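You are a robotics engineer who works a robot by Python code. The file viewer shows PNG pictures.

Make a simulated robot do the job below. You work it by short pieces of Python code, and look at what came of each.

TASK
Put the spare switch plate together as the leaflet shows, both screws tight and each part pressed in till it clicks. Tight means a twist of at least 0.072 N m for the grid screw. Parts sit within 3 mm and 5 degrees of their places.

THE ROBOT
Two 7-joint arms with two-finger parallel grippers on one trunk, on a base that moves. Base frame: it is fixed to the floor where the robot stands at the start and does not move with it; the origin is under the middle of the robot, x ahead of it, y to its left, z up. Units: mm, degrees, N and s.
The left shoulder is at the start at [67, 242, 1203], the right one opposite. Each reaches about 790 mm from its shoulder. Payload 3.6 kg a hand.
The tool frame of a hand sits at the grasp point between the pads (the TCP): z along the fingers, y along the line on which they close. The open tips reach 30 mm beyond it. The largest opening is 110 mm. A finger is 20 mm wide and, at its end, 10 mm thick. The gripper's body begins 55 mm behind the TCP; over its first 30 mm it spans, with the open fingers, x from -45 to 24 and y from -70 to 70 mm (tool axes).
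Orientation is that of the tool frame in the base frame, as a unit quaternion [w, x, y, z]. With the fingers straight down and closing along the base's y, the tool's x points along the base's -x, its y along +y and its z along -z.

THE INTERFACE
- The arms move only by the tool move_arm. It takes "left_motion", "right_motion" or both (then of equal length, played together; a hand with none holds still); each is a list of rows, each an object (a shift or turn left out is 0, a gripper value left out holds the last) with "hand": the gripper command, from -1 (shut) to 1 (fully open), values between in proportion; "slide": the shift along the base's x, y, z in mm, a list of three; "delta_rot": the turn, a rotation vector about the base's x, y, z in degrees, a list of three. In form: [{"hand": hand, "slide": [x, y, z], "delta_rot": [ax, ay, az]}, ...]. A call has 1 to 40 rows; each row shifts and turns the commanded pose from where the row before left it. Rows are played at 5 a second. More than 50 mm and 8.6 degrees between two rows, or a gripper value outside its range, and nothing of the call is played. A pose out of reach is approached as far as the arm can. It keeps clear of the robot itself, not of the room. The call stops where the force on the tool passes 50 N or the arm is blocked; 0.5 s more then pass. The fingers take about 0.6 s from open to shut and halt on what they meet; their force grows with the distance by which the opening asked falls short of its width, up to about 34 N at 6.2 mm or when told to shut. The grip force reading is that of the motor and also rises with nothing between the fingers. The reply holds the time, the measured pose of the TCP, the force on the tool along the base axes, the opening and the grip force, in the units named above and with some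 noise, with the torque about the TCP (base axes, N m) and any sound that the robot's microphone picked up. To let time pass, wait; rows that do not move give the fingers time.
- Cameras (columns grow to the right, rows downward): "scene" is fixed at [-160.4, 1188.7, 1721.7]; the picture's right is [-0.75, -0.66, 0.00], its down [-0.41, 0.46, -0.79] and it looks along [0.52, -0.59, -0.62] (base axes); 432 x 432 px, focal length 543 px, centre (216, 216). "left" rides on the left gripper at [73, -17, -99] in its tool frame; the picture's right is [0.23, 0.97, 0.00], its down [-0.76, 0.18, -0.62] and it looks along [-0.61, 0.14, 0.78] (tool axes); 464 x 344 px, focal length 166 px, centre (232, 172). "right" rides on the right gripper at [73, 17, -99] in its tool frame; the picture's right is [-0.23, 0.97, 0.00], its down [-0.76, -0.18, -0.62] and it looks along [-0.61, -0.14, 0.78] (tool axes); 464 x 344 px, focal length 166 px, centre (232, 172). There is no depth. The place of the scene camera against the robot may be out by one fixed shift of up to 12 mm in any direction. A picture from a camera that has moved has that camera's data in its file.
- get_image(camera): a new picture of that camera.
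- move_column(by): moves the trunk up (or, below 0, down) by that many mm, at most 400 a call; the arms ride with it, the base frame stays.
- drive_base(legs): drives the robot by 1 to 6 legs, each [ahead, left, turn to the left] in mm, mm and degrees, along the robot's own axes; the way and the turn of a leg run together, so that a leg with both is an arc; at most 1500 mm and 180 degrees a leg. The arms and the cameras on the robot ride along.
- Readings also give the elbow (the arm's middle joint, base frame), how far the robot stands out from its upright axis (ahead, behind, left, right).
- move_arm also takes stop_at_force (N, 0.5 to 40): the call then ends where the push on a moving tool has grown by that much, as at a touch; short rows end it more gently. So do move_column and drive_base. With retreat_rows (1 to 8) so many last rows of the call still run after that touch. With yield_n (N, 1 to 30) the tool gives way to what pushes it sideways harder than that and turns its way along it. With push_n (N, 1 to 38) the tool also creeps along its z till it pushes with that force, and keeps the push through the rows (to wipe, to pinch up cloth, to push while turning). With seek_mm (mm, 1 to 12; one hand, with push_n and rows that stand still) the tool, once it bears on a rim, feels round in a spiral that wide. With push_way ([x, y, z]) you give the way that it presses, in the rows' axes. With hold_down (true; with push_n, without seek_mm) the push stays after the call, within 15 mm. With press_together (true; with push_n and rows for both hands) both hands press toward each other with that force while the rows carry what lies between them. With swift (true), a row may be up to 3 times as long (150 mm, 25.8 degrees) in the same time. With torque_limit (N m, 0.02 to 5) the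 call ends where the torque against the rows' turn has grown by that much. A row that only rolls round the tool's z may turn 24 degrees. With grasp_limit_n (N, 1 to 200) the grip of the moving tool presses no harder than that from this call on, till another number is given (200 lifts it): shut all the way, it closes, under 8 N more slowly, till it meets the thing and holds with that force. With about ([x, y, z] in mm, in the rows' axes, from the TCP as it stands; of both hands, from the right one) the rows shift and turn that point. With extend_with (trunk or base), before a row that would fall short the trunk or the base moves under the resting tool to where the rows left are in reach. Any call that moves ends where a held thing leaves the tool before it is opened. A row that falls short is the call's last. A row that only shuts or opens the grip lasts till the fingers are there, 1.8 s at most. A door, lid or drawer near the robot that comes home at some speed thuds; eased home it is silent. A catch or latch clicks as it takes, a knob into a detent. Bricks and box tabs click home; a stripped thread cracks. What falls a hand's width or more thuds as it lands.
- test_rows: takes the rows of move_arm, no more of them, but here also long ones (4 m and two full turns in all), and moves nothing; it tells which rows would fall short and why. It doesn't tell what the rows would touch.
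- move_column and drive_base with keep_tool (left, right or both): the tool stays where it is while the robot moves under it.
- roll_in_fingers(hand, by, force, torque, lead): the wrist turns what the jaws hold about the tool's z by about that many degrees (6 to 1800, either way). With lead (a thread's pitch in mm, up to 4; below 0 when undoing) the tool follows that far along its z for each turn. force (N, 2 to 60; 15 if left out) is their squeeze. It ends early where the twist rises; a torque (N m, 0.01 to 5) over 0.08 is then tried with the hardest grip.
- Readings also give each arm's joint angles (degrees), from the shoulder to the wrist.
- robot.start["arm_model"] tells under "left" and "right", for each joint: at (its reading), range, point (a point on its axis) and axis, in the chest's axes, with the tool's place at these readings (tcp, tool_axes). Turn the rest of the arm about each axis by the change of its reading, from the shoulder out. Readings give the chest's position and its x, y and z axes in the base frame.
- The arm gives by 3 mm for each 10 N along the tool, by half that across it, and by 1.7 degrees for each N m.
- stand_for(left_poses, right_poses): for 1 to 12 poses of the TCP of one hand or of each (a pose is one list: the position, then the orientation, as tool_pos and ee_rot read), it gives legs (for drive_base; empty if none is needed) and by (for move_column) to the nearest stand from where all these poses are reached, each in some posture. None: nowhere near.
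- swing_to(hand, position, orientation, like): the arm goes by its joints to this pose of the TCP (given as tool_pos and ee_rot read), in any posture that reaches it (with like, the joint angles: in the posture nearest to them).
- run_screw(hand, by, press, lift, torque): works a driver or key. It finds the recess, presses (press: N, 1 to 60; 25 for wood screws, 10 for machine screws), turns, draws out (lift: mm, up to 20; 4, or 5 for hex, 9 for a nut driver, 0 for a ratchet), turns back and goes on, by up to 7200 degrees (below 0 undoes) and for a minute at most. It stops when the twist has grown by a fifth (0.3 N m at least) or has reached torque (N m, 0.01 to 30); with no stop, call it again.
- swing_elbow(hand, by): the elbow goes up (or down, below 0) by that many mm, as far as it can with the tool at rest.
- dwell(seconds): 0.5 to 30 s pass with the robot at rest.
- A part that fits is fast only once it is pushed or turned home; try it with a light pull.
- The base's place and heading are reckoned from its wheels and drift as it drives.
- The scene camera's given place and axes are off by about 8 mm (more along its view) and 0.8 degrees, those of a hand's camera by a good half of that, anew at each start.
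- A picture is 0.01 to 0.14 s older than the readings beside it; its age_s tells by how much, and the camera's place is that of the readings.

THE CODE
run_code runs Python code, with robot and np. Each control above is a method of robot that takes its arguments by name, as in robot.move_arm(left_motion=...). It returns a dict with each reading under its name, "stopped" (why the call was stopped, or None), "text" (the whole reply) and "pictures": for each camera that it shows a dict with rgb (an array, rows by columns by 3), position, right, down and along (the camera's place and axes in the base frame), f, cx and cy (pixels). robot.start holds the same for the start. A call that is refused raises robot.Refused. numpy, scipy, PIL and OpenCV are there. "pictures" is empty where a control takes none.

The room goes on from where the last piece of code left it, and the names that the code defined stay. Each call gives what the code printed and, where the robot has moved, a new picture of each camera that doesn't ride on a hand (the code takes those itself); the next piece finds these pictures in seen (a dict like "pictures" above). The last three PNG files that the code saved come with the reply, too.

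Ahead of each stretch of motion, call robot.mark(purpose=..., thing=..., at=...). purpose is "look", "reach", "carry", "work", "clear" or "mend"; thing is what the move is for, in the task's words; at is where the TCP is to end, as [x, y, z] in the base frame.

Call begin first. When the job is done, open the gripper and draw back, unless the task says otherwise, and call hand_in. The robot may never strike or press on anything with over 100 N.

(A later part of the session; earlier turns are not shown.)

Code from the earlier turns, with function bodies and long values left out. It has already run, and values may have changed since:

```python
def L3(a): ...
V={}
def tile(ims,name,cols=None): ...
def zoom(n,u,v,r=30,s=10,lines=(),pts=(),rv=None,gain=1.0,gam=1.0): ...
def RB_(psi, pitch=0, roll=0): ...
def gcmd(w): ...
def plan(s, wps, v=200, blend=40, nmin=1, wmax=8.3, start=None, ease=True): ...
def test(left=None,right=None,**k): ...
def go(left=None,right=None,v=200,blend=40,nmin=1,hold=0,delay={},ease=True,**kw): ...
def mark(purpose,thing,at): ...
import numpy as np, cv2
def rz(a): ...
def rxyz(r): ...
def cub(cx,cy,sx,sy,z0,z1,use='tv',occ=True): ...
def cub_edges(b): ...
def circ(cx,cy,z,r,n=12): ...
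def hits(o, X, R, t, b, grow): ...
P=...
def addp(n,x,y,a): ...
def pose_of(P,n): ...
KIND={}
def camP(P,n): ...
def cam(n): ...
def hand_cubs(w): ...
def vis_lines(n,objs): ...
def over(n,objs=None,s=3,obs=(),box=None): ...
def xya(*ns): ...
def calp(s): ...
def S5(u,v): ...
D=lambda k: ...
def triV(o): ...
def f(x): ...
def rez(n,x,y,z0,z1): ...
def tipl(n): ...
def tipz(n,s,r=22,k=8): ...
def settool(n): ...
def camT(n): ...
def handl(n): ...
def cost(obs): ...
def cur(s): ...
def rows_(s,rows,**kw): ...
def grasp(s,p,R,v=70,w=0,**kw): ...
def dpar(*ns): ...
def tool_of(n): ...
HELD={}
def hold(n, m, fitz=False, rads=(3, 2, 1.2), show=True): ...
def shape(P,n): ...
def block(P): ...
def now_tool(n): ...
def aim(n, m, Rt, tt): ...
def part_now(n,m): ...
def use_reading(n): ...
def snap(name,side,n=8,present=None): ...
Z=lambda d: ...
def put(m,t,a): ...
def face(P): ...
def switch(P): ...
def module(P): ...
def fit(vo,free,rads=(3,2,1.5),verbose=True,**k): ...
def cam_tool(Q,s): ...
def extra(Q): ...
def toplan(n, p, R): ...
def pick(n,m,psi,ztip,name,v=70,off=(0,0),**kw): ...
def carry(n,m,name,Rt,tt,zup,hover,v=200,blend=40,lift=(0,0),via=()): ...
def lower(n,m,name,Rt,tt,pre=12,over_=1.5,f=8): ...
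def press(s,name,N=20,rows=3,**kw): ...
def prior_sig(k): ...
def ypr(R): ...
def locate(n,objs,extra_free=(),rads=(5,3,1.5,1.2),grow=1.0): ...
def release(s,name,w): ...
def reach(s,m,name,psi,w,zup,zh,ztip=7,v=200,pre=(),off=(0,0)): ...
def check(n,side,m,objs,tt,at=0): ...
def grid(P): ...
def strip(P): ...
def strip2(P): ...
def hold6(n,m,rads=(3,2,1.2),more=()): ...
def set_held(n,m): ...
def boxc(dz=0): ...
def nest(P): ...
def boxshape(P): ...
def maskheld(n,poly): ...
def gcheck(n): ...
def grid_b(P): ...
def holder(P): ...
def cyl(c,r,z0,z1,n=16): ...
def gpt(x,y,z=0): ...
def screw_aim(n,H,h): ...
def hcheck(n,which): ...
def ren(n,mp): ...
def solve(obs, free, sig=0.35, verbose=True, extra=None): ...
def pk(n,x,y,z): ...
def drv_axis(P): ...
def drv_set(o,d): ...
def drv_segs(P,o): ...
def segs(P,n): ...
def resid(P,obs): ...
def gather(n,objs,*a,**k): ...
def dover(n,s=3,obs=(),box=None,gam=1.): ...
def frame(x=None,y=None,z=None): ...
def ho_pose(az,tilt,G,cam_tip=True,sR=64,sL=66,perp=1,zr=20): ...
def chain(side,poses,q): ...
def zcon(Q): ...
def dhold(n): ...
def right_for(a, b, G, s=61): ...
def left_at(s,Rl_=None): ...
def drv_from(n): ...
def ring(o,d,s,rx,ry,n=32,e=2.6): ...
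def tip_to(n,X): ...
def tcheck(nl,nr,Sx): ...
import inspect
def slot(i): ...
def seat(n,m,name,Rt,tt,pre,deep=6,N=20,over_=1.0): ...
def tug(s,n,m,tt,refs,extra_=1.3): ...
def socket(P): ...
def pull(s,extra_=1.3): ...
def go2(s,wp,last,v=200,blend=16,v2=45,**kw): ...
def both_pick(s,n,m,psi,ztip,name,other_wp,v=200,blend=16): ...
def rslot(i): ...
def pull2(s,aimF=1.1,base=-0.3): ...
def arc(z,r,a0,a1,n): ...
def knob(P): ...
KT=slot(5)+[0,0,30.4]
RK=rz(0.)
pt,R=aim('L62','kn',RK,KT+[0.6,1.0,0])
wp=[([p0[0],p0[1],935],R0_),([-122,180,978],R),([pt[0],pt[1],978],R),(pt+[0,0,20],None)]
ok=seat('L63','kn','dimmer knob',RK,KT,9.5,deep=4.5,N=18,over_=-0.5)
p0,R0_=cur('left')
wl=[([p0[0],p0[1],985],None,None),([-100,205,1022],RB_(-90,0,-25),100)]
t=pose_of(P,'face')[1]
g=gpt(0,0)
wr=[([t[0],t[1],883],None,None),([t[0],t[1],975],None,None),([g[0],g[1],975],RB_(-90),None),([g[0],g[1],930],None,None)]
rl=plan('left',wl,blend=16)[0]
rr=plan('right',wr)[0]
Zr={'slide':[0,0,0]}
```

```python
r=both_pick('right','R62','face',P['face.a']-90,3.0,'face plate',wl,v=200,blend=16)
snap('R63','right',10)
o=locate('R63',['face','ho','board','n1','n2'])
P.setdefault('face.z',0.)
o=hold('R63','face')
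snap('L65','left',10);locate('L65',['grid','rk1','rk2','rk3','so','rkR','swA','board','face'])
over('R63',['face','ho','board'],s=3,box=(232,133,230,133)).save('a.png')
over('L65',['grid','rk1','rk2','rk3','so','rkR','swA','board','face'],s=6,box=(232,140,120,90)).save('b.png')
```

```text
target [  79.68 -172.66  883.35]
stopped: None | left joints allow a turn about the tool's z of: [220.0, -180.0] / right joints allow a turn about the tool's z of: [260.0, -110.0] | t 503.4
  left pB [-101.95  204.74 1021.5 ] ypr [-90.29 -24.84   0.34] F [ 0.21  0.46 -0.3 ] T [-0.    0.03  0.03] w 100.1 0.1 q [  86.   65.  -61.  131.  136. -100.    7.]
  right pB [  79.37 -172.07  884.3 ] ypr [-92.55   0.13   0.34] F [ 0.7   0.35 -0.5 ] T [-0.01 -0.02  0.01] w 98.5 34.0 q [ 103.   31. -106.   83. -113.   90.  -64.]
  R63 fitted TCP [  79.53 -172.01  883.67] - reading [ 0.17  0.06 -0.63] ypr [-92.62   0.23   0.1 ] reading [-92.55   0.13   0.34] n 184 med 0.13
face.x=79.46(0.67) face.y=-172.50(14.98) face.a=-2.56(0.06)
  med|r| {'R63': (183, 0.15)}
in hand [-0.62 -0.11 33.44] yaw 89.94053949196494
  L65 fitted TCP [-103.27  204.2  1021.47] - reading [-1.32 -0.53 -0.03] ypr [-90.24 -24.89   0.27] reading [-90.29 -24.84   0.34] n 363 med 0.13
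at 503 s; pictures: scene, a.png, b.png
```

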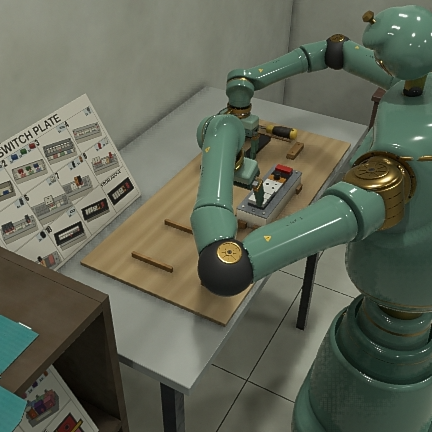

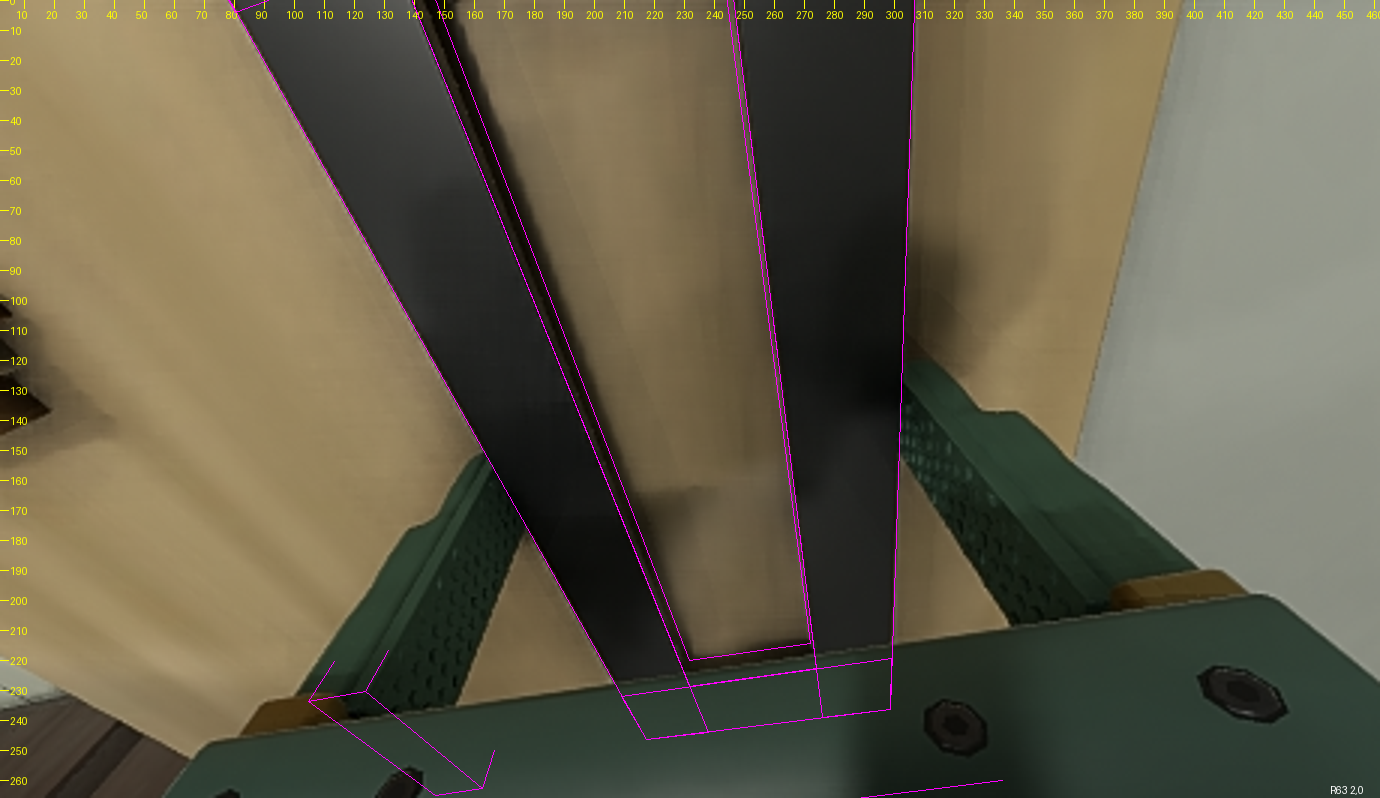

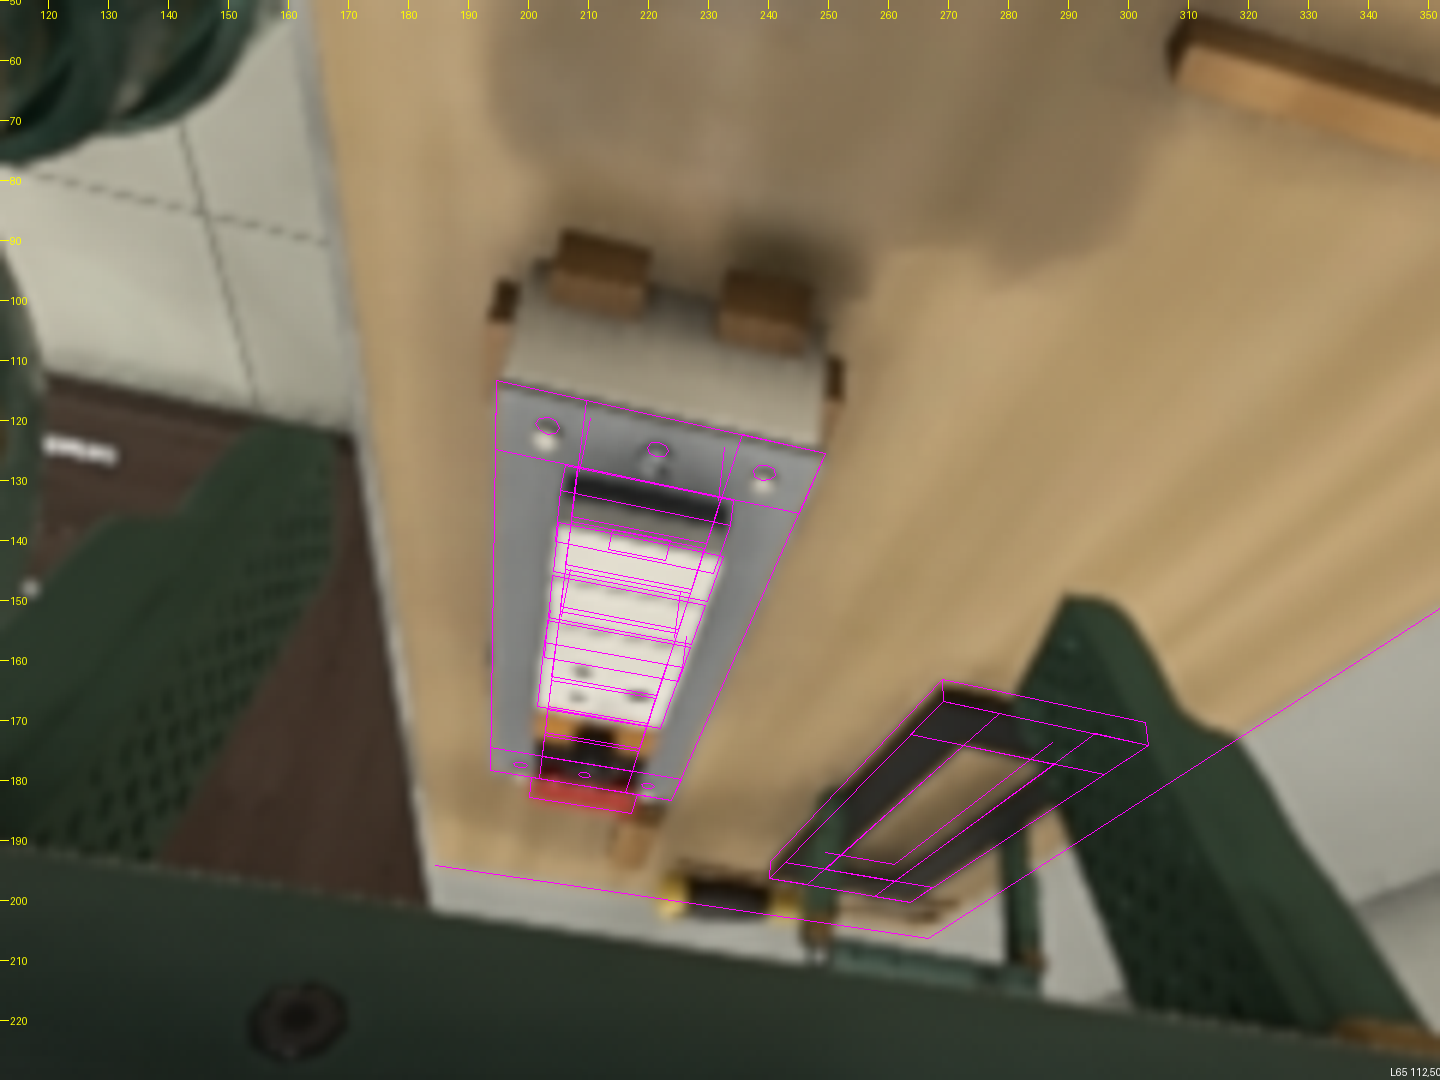

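```python
FT=gpt(0,0);RF=rz(P['grid.a'])
P['face.rx']=P['face.ry']=0.
pt,R=aim('R63','face',RF,FT+[0.6,-0.6,0]);p0,R0_=cur('right');print(pt,ypr(R.as_matrix()))
wp=[([p0[0],p0[1],975],R0_),([pt[0],pt[1],980],R),(pt+[0,0,34],None)]
mark('carry','face plate',pt)
r=go2('right',wp,pt+[0,0,22.5],v=170,blend=25)
ROW=['rk1','rk2','rk3','so','dim','blk','rkR']
snap('R64','right',12);snap('L66','left',16)
set_held('R64','face')
locate('R64',ROW+['grid']);set_held('R64','face');print('plate - place',pose_of(P,'face')[1]-FT,P['face.a']-P['grid.a'],P['face.rx'],P['face.ry'])
locate('L66',ROW+['grid','board','st3'])
over('R64',ROW+['face'],s=5,box=(215,120,150,120)).save('a.png')
over('L66',ROW+['face','grid'],s=9,box=(222,150,60,55)).save('b.png')
```

```text
[-107.88    6.9   933.5 ] [-90.08   0.13   0.34]
stopped: None | right joints allow a turn about the tool's z of: [220.0, -150.0] | t 506.5
  right pB [-108.06    8.62  955.2 ] ypr [-90.35   0.11   0.5 ] F [ 0.65  0.16 -1.  ] T [-0.01  0.01  0.  ] w 98.5 34.3 q [ 110.   14.  -97.  114. -115.   99.  -21.]
  cur [-108.06    8.62  955.2 ]
  R64 fitted TCP [-108.76    8.83  955.8 ] - reading [-0.7   0.21  0.6 ] ypr [-90.59   0.01   0.4 ] reading [-90.35   0.11   0.5 ] n 586 med 0.13
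plate - place [-0.28  1.14 22.94] -0.44847934377571114 -0.22062899751878814 -0.2989484678974461
  L66 fitted TCP [-102.84  206.45 1022.02] - reading [-0.89  1.72  0.62] ypr [-90.12 -24.94   0.15] reading [-90.29 -24.84   0.34] n 305 med 0.14
at 507 s; pictures: scene, a.png, b.png
```

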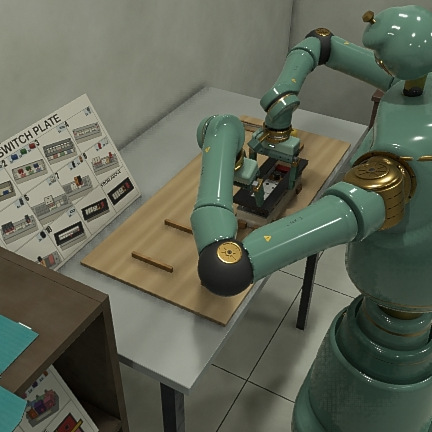

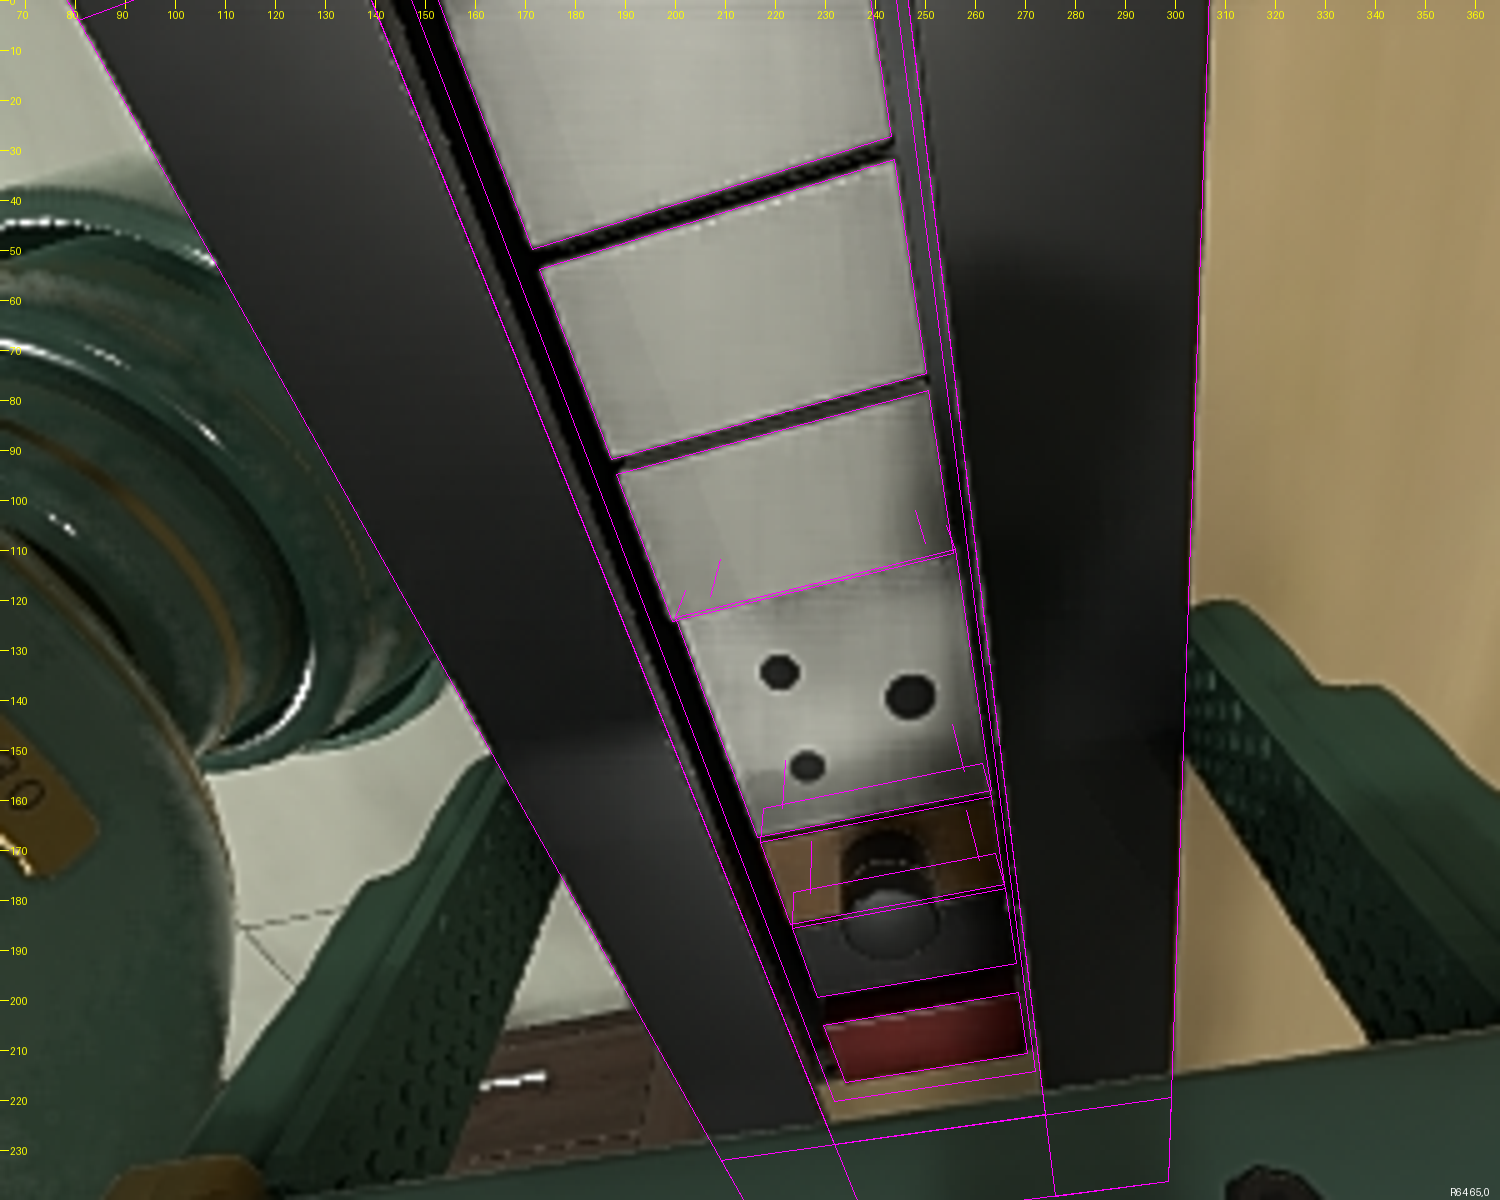

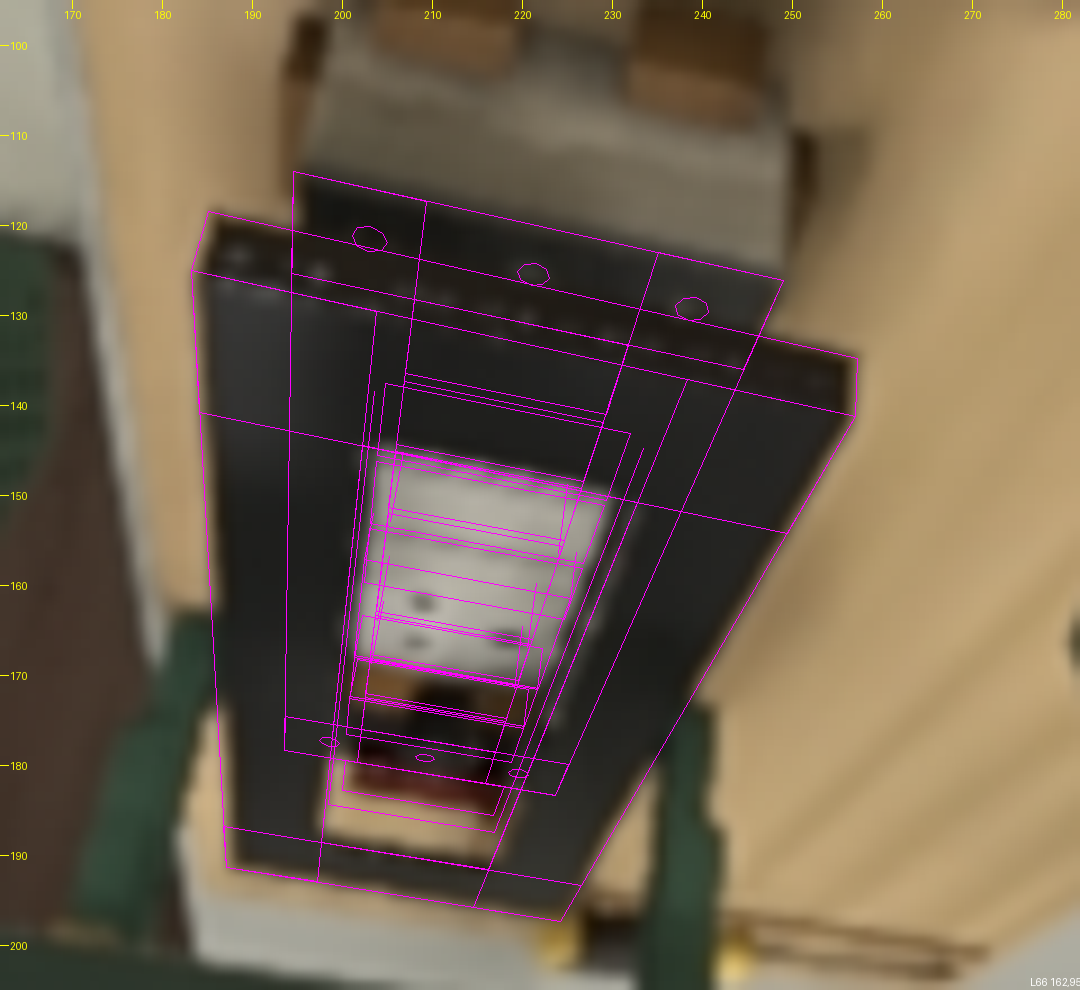

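```python
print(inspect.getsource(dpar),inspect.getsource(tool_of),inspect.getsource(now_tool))
print(V['L65']['tp'],V['L66']['tp'],[P[k] for k in dpar('L65')],[P[k] for k in dpar('L66')])
print(np.abs(V['L65']['rgb'][20:80].astype(float)-V['L66']['rgb'][20:80]).mean())
import cv2
def shift(a,b,box):
    u0,v0,u1,v1=box;A=V[a]['rgb'][v0:v1,u0:u1].astype(np.float32).mean(2);B=V[b]['rgb'][v0:v1,u0:u1].astype(np.float32).mean(2)
    W=np.eye(2,3,dtype=np.float32);cc,W=cv2.findTransformECC(A,B,W,cv2.MOTION_TRANSLATION);return cc,W[:,2]
print(shift('L65','L66',(300,30,400,100)),shift('L65','L66',(120,40,180,100)),shift('L65','L66',(185,80,260,110)))
```

```text
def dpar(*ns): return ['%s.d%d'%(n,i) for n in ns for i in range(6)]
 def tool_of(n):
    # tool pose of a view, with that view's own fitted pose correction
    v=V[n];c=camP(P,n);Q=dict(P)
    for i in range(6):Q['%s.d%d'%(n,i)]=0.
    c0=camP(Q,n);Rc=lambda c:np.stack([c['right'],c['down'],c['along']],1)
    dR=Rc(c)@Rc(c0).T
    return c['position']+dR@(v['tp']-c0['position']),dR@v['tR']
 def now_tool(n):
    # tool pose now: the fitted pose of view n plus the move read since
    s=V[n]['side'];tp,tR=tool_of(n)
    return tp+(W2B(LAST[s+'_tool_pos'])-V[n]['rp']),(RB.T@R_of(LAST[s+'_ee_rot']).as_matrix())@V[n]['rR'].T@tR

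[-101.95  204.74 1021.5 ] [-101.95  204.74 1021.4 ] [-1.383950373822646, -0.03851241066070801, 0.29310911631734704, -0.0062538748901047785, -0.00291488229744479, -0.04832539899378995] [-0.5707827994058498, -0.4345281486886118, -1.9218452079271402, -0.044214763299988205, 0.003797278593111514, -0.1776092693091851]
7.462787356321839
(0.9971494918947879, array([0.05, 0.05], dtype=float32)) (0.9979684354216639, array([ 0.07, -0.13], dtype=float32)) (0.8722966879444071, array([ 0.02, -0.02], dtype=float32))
at 507 s; pictures: none, as the robot has not moved
```

```python
def samepose(a,b):
    for k in ('tp','tR','rp','rR','tc','t0'):
        if k in V[a]: V[b][k]=np.array(V[a][k]).copy()
    for k in V[a]:
        if k not in ('rgb','side') and k in ('position','right','down','along'): V[b][k]=np.array(V[a][k]).copy()
    for ka,kb in zip(dpar(a),dpar(b)): P[kb]=P[ka]
print([ (k,np.shape(v)) for k,v in V['L65'].items()])
samepose('L65','L66');print(cam('L65')['position'],cam('L66')['position'])
def face2(P):
    L,W,H,T,l,w=[P[x] for x in('fL','fW','fH','fT','fwL','fwW')];S=P['fS']
    cs=[cub(0,0,W,L,H-T,H,'tv',False),cub(0,0,w,l,H-S,H,'t',False)]
    cs+=[cub(s*(W+w)/4,0,(W-w)/2,L,H-S,H,'') for s in(1,-1)]+[cub(0,s*(L+l)/4,W,(L-l)/2,H-S,H,'') for s in(1,-1)]
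    cs+=[cub(s*(W-3)/2,0,3,L,H-T,H,'') for s in(1,-1)]+[cub(0,s*(L-3)/2,W,3,H-T,H,'') for s in(1,-1)]
    return cs,[]
P['fS']=3.;KIND['face']=face2
V['R64']['grow']=1.;V['L66']['grow']=1.
o=fit({'R64':['face'],'L66':['face']},xya('face')+['face.z','face.rx','face.ry','fwW','fwL'],rads=(3,2,1.2))
print('plate - place',pose_of(P,'face')[1]-FT,P['face.a']-P['grid.a'])
over('R64',['face'],s=5,box=(215,120,150,120),obs=o).save('a.png')
over('L66',['face'],s=9,box=(222,150,60,55),obs=o).save('b.png')
```

```text
[('rgb', (344, 464, 3)), ('side', ()), ('R0', (3, 3)), ('t0', (3,)), ('f', ()), ('cx', ()), ('cy', ()), ('d', (6,)), ('w', ()), ('tp', (3,)), ('tR', (3, 3)), ('rp', (3,)), ('rR', (3, 3)), ('tc', (3,)), ('grow', ())]
[-117.34  306.7  1077.38] [-117.34  306.7  1077.38]
face.x=-108.12(0.05) face.y=9.61(0.45) face.a=-0.59(0.05) face.z=71.59(0.14) face.rx=-0.13(0.11) face.ry=2.56(0.26) fwW=45.20(0.13) fwL=183.78(1.17)
  med|r| {'R64': (155, 0.12), 'L66': (230, 0.35)}
plate - place [ 0.25  2.55 22.4 ] -0.5073669177399345
at 507 s; pictures: a.png, b.png
```

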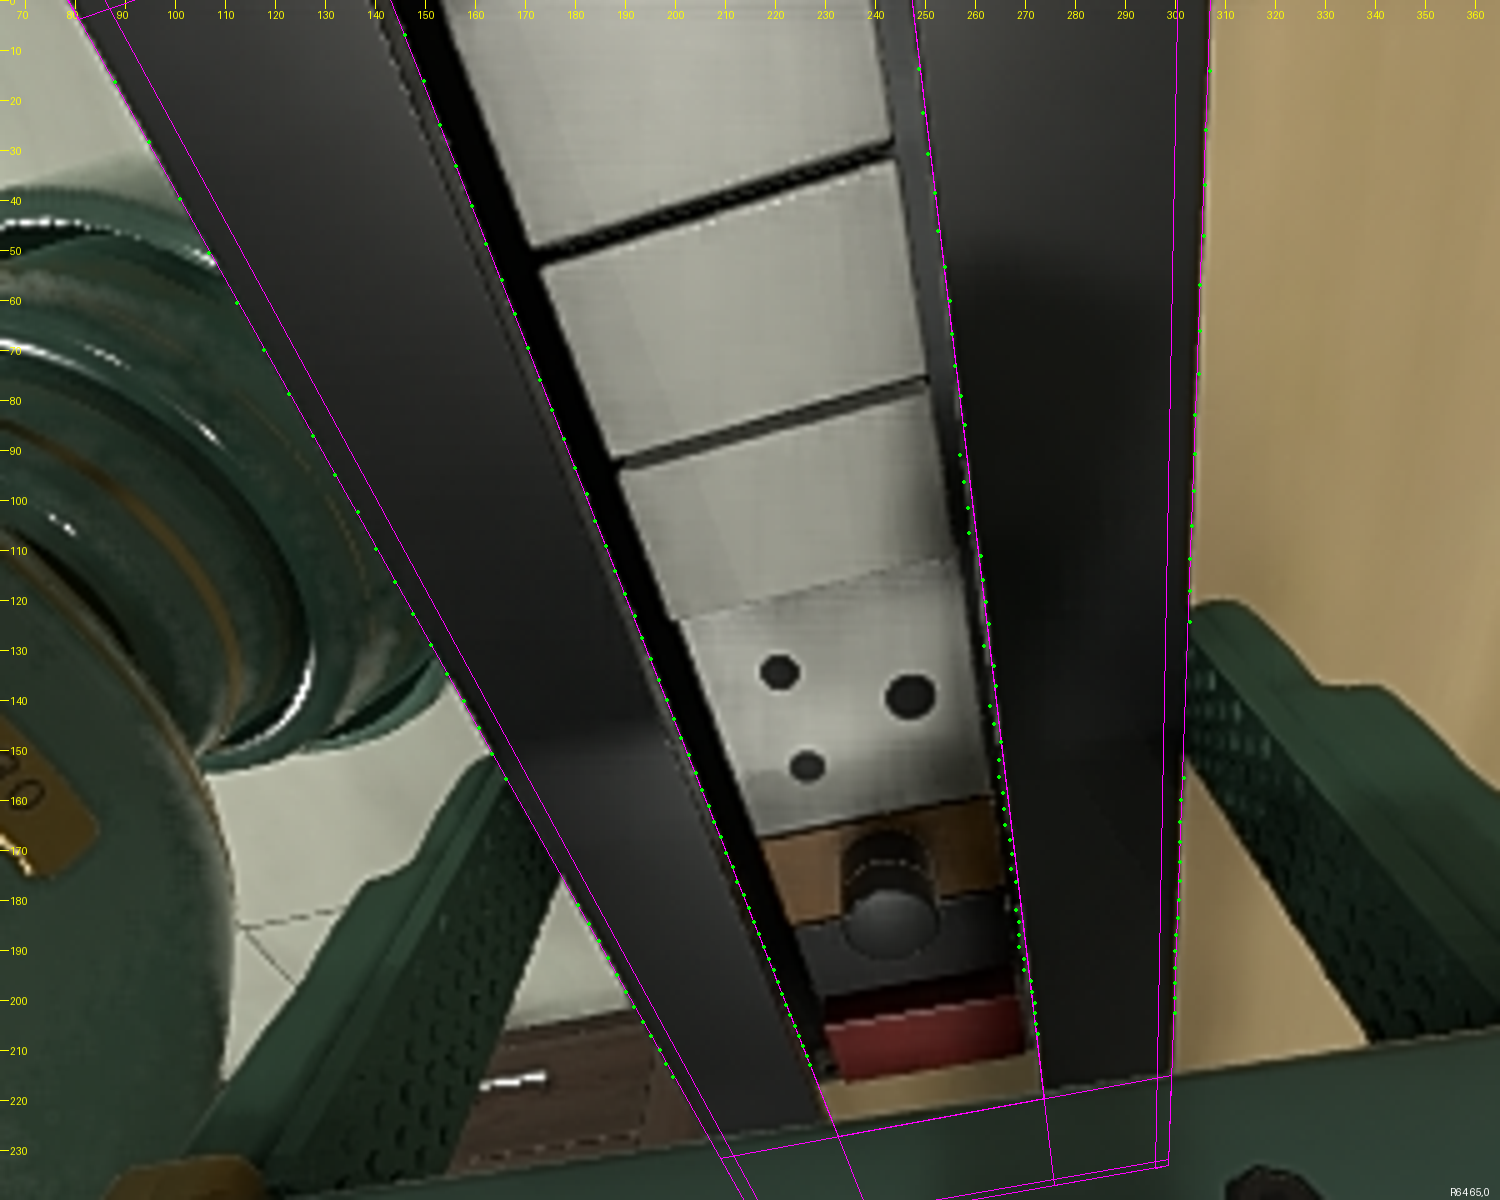

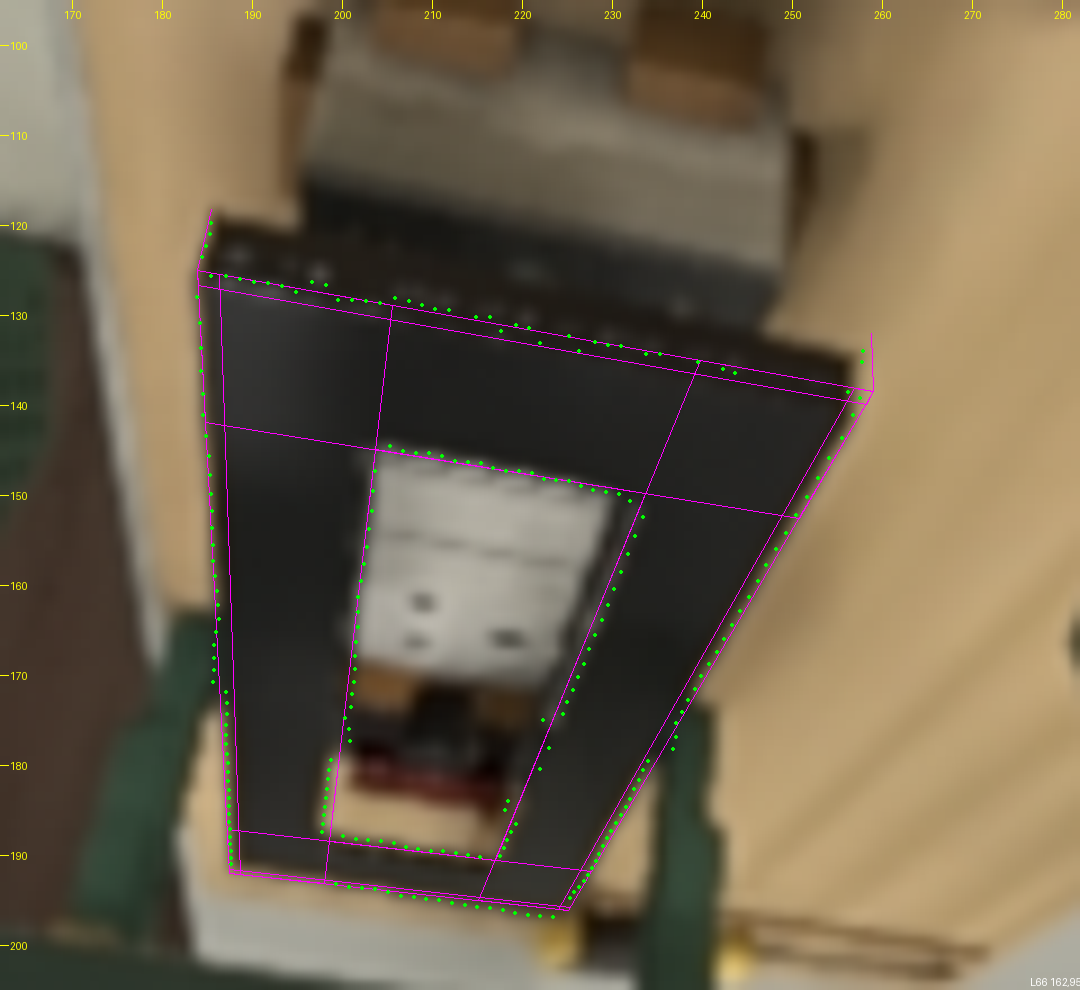

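```python
P['fwW']=46.49;P['fwL']=187.62
def face3(P):
    L,W,H,T,l,w=[P[x] for x in('fL','fW','fH','fT','fwL','fwW')];S=P['fS'];g=P['fg']
    cs=[cub(0,0,W,L,0,H,'tv',False)]
    cs+=[cub(s*(W+w)/4,0,(W-w)/2,L,H-S,H,'') for s in(1,-1)]+[cub(0,s*(L+l)/4,W,(L-l)/2,H-S,H,'') for s in(1,-1)]
    cs+=[cub(s*(W-3)/2,0,3,L,0,H,'') for s in(1,-1)]+[cub(0,s*(L-3)/2,W,3,0,H,'') for s in(1,-1)]
    ex=[np.array([[-W/2,L/2,0],[-W/2+14,L/2,0]]),np.array([[W/2-14,L/2,0],[W/2,L/2,0]])]
    return cs,ex
P['fg']=0.;KIND['face']=face3
set_held('R64','face');print('in-hand based',pose_of(P,'face')[1]-FT,P['face.a']-P['grid.a'],P['face.rx'],P['face.ry'])
R_,t_=pose_of(P,'face')
def winl():
    R_,t_=pose_of(P,'face');l,w,H=P['fwL']/2,P['fwW']/2,P['fH'];out=[]
    for z in (H,H-P['fS']):
        C=np.array([[w,l,z],[-w,l,z],[-w,-l,z],[w,-l,z]])@R_.T+t_;out+=[(C[i],C[(i+1)%4]) for i in range(4)]
    L,W=P['fL']/2,P['fW']/2
    for z in (H,0):
        C=np.array([[W,L,z],[-W,L,z],[-W,-L,z],[W,-L,z]])@R_.T+t_;out+=[(C[i],C[(i+1)%4]) for i in range(4)]
    return [(A+(B-A)*i/8,A+(B-A)*(i+1)/8) for A,B in out for i in range(8)]
i1=zoom('L66',221,155,45,10,rv=48,lines=winl(),gam=.7)
o=fit({'R64':['face'],'L66':['face']},xya('face')+['face.z','face.rx'],rads=(2,1.5,1.2))
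print('plate - place',pose_of(P,'face')[1]-FT,P['face.a']-P['grid.a'])
tile([i1,zoom('L66',221,155,45,10,rv=48,lines=winl(),gam=.7)],'a.png',2)
```

```text
in-hand based [-0.28  1.14 22.94] -0.44847934377571114 -0.22062899751878814 -0.2989484678974461
face.x=-108.64(0.07) face.y=6.20(0.49) face.a=-0.63(0.08) face.z=72.09(0.17) face.rx=-0.22(0.17)
  med|r| {'R64': (58, 0.11), 'L66': (147, 0.39)}
plate - place [-0.27 -0.87 22.89] -0.5377868675299804
at 507 s; pictures: a.png
```

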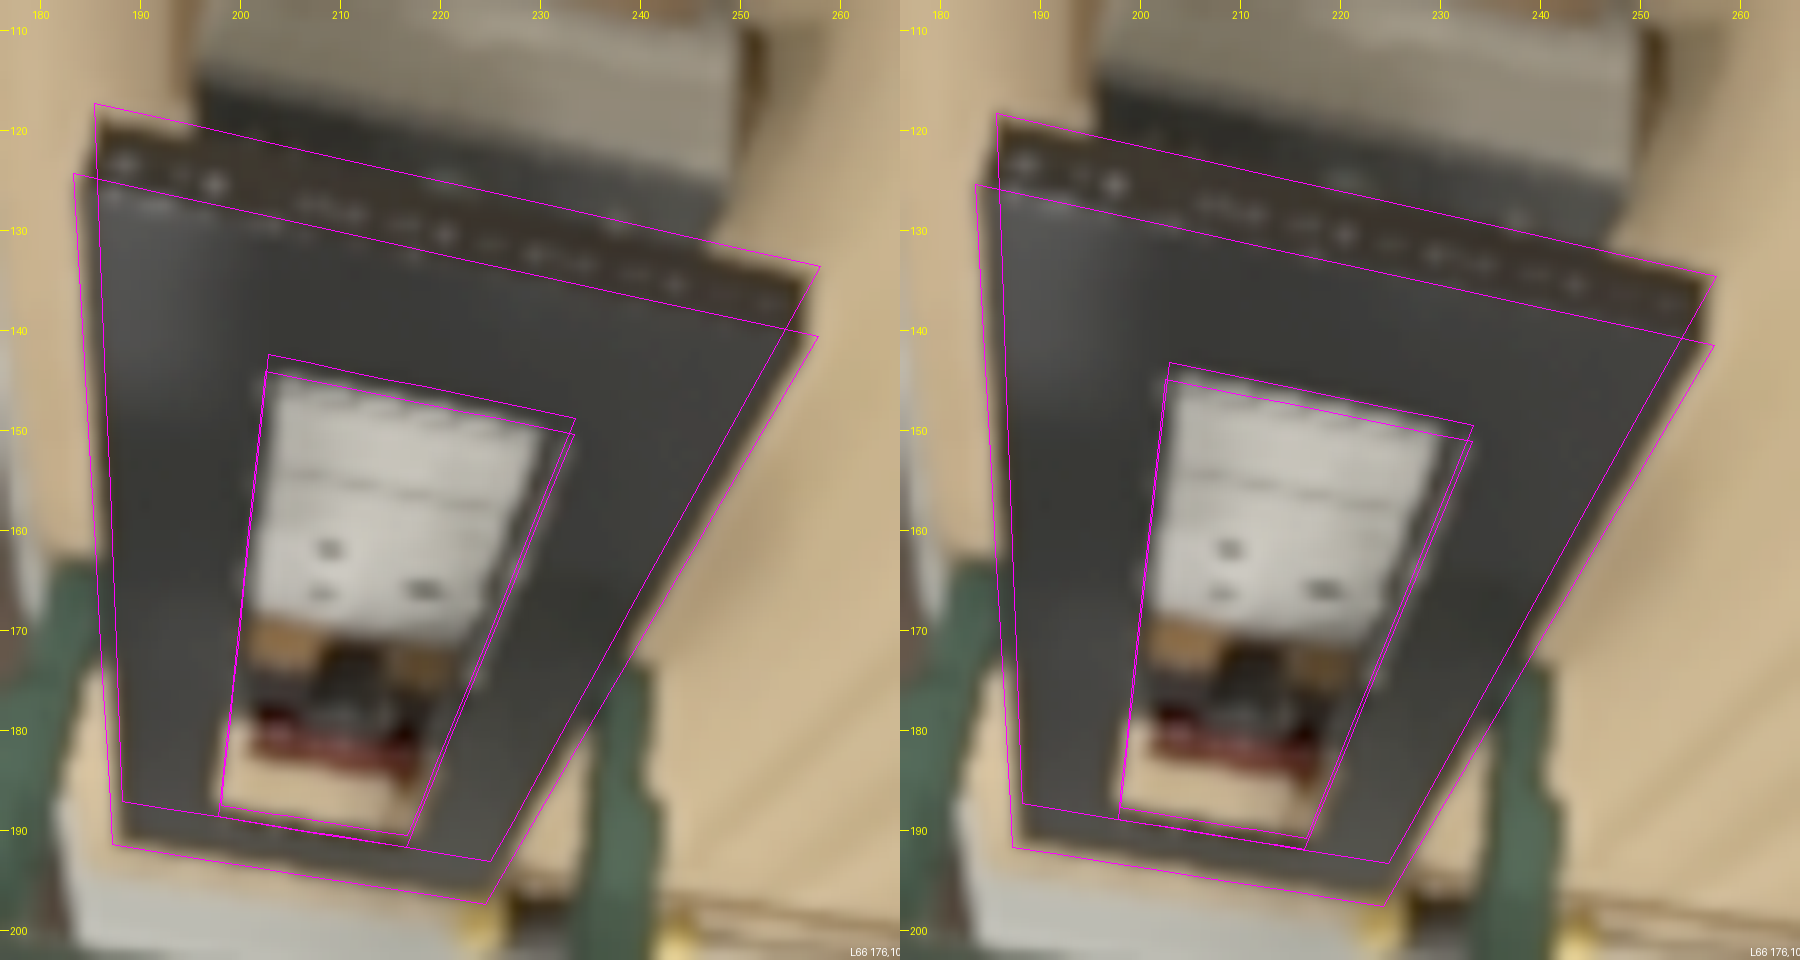

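```python
HELD['face'][1][0]=-1.4
pt,R=aim('R64','face',RF,FT);print(pt-cur('right')[0],ypr(R.as_matrix()))
mark('carry','face plate',pt)
r=go(right=[(pt+[0,0,16],R),(pt+[0,0,6.5],None)],v=25,blend=3,stop_at_force=4,hold=0)
snap('R65','right',12);snap('L67','left',16);samepose('L65','L67')
set_held('R65','face');locate('R65',ROW);set_held('R65','face');print('plate - place',pose_of(P,'face')[1]-FT,P['face.a']-P['grid.a'],P['face.rx'],P['face.ry'])
zoom('R65',215,120,110,6,rv=120,lines=winl(),gam=.6).save('a.png')
tile([zoom('L67',221,150,45,10,rv=48,gam=.6),zoom('L67',221,150,45,10,rv=48,lines=winl(),gam=.6)],'b.png',2)
```

```text
[  0.45  -0.49 -22.93] [-89.9    0.33   0.2 ]
stopped: None | right joints allow a turn about the tool's z of: [220.0, -150.0] | t 508.0
  right pB [-108.08    8.11  939.2 ] ypr [-90.03   0.27  -0.21] F [-0.97  0.23 -0.6 ] T [0.01 0.02 0.  ] w 98.5 33.7 q [ 108.   14.  -98.  114. -116.   97.  -21.]
  R65 fitted TCP [-108.81    7.96  940.4 ] - reading [-0.73 -0.15  1.2 ] ypr [-90.05   0.1   -0.3 ] reading [-90.03   0.27  -0.21] n 596 med 0.12
plate - place [-0.73 -0.45  7.54] 0.09715833095919843 -0.12412188581005912 0.397518936411431
at 508 s; pictures: scene, a.png, b.png
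```

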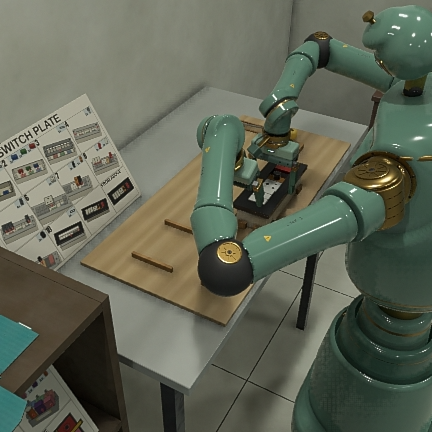

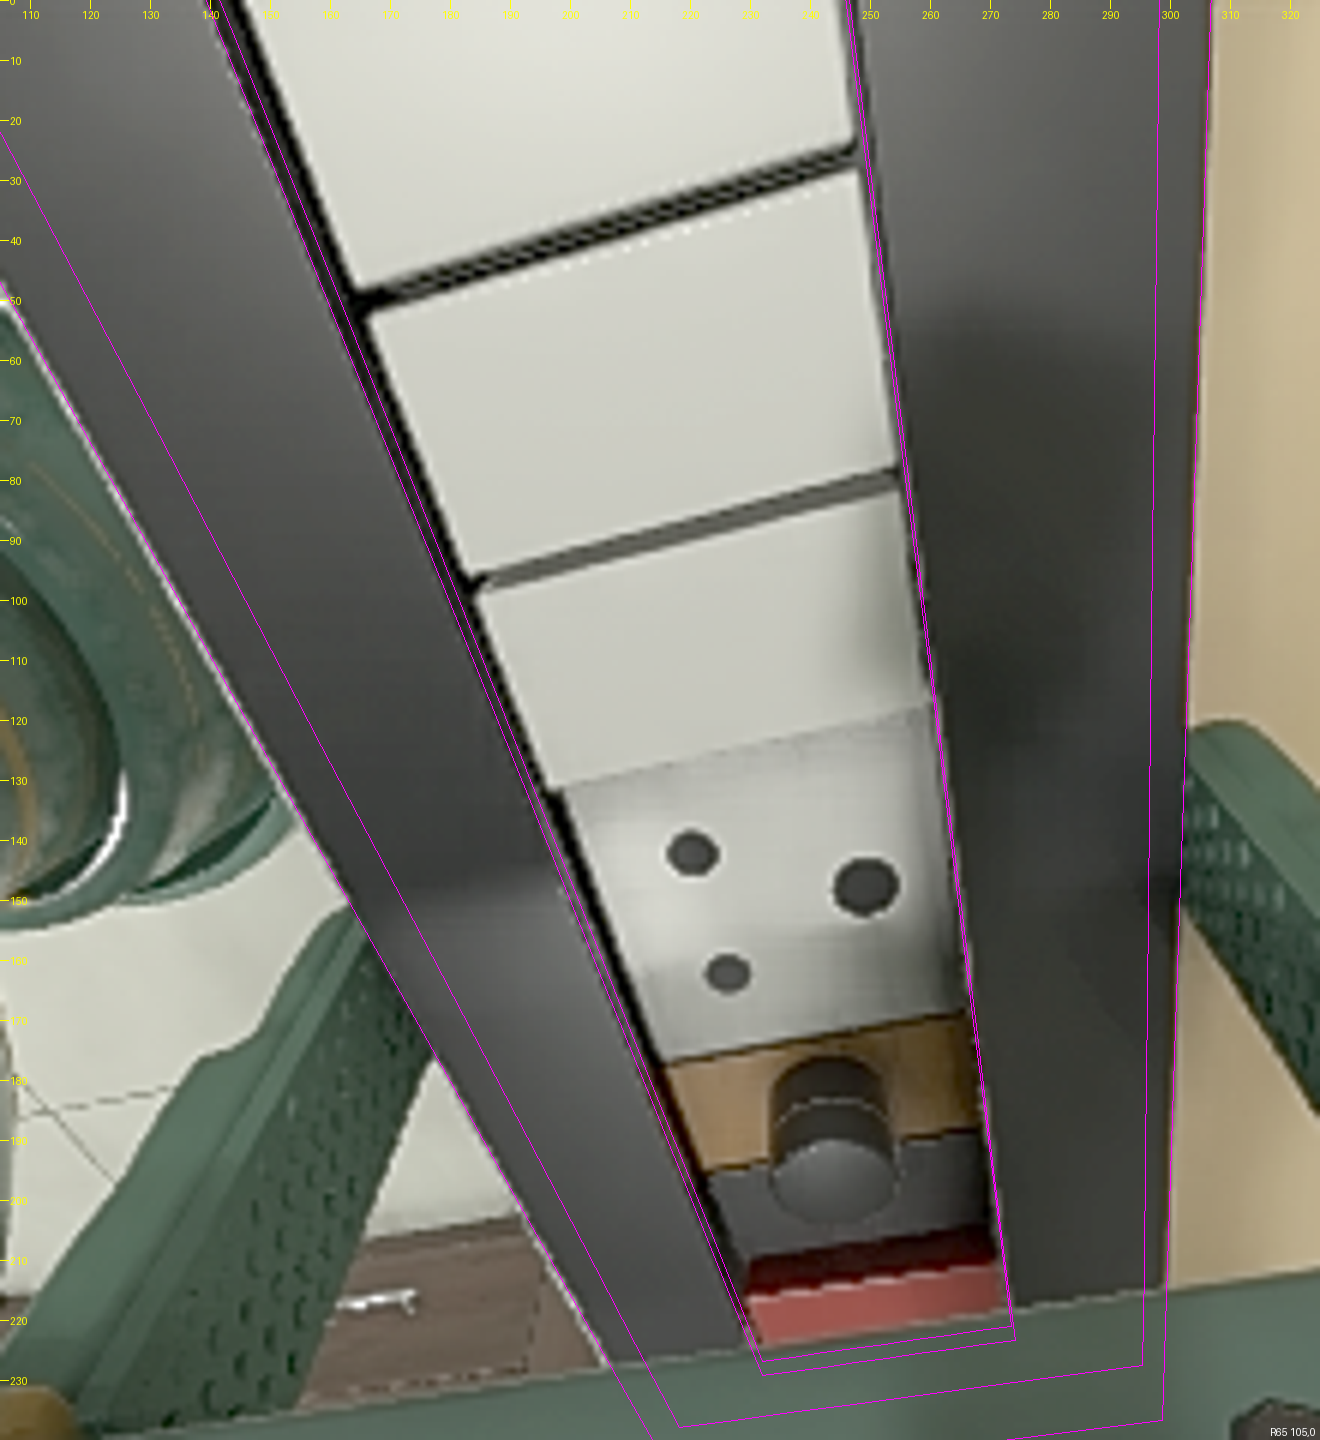

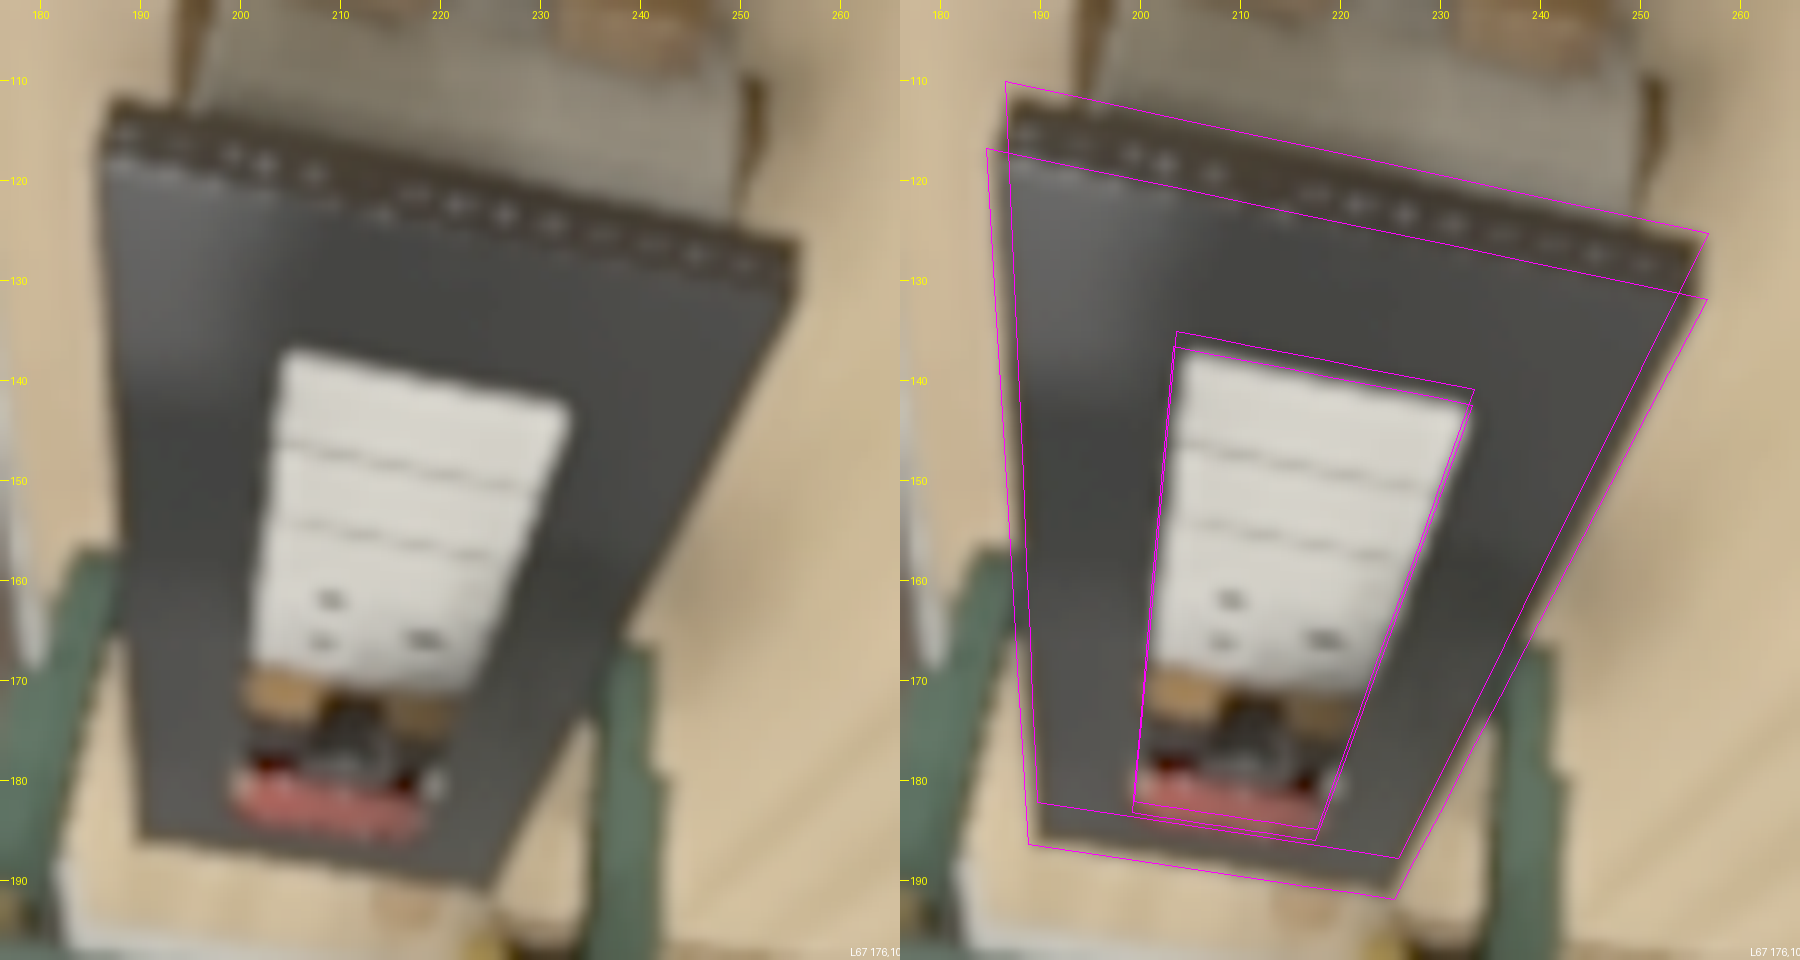

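```python
pt,R=aim('R65','face',RF,FT+[-0.2,-0.1,0]);print(pt-cur('right')[0],ypr(R.as_matrix()))
mark('carry','face plate',pt)
r=go(right=[(pt+[0,0,5],R),(pt+[0,0,-9],None)],v=15,blend=1.5,stop_at_force=6)
snap('R66','right',12);snap('L68','left',16);samepose('L65','L68')
set_held('R66','face');locate('R66',ROW);set_held('R66','face');print('plate - place',pose_of(P,'face')[1]-FT,P['face.a']-P['grid.a'],P['face.rx'],P['face.ry'])
zoom('R66',215,120,110,6,rv=120,gam=.6).save('a.png')
tile([zoom('L68',221,146,45,10,rv=48,gam=.6),zoom('L68',221,146,45,10,rv=48,lines=winl(),gam=.6)],'b.png',2)
```

```text
[ 0.3   0.28 -7.53] [-90.12   0.39   0.18]
stopped: stopped in row 6 (right hand): the force on the tool changed by as much as was asked; the commanded pose now lies on the row's line, as far along as the tool got | right joints allow a turn about the tool's z of: [220.0, -150.0] / stopped in row 6 (right hand): the force on the tool changed by as much as was asked; the commanded pose now lies on the row's line, as far along as the tool got | t 509.6
  right pB [-106.35    8.01  931.8 ] ypr [-90.03   0.29   0.36] F [-0.23 -0.97 -0.2 ] T [-0.03  0.06 -0.01] w 98.5 34.2 q [ 107.   14.  -99.  114. -117.   96.  -21.]
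  R66 fitted TCP [-108.26    8.22  932.48] - reading [-1.91  0.21  0.68] ypr [-90.02   0.1    0.12] reading [-90.03   0.29   0.36] n 597 med 0.14
plate - place [ 0.07 -0.19 -0.38] 0.12228629129168636 -0.13138137840728797 -0.028900652790503134
at 510 s; pictures: scene, a.png, b.png
```

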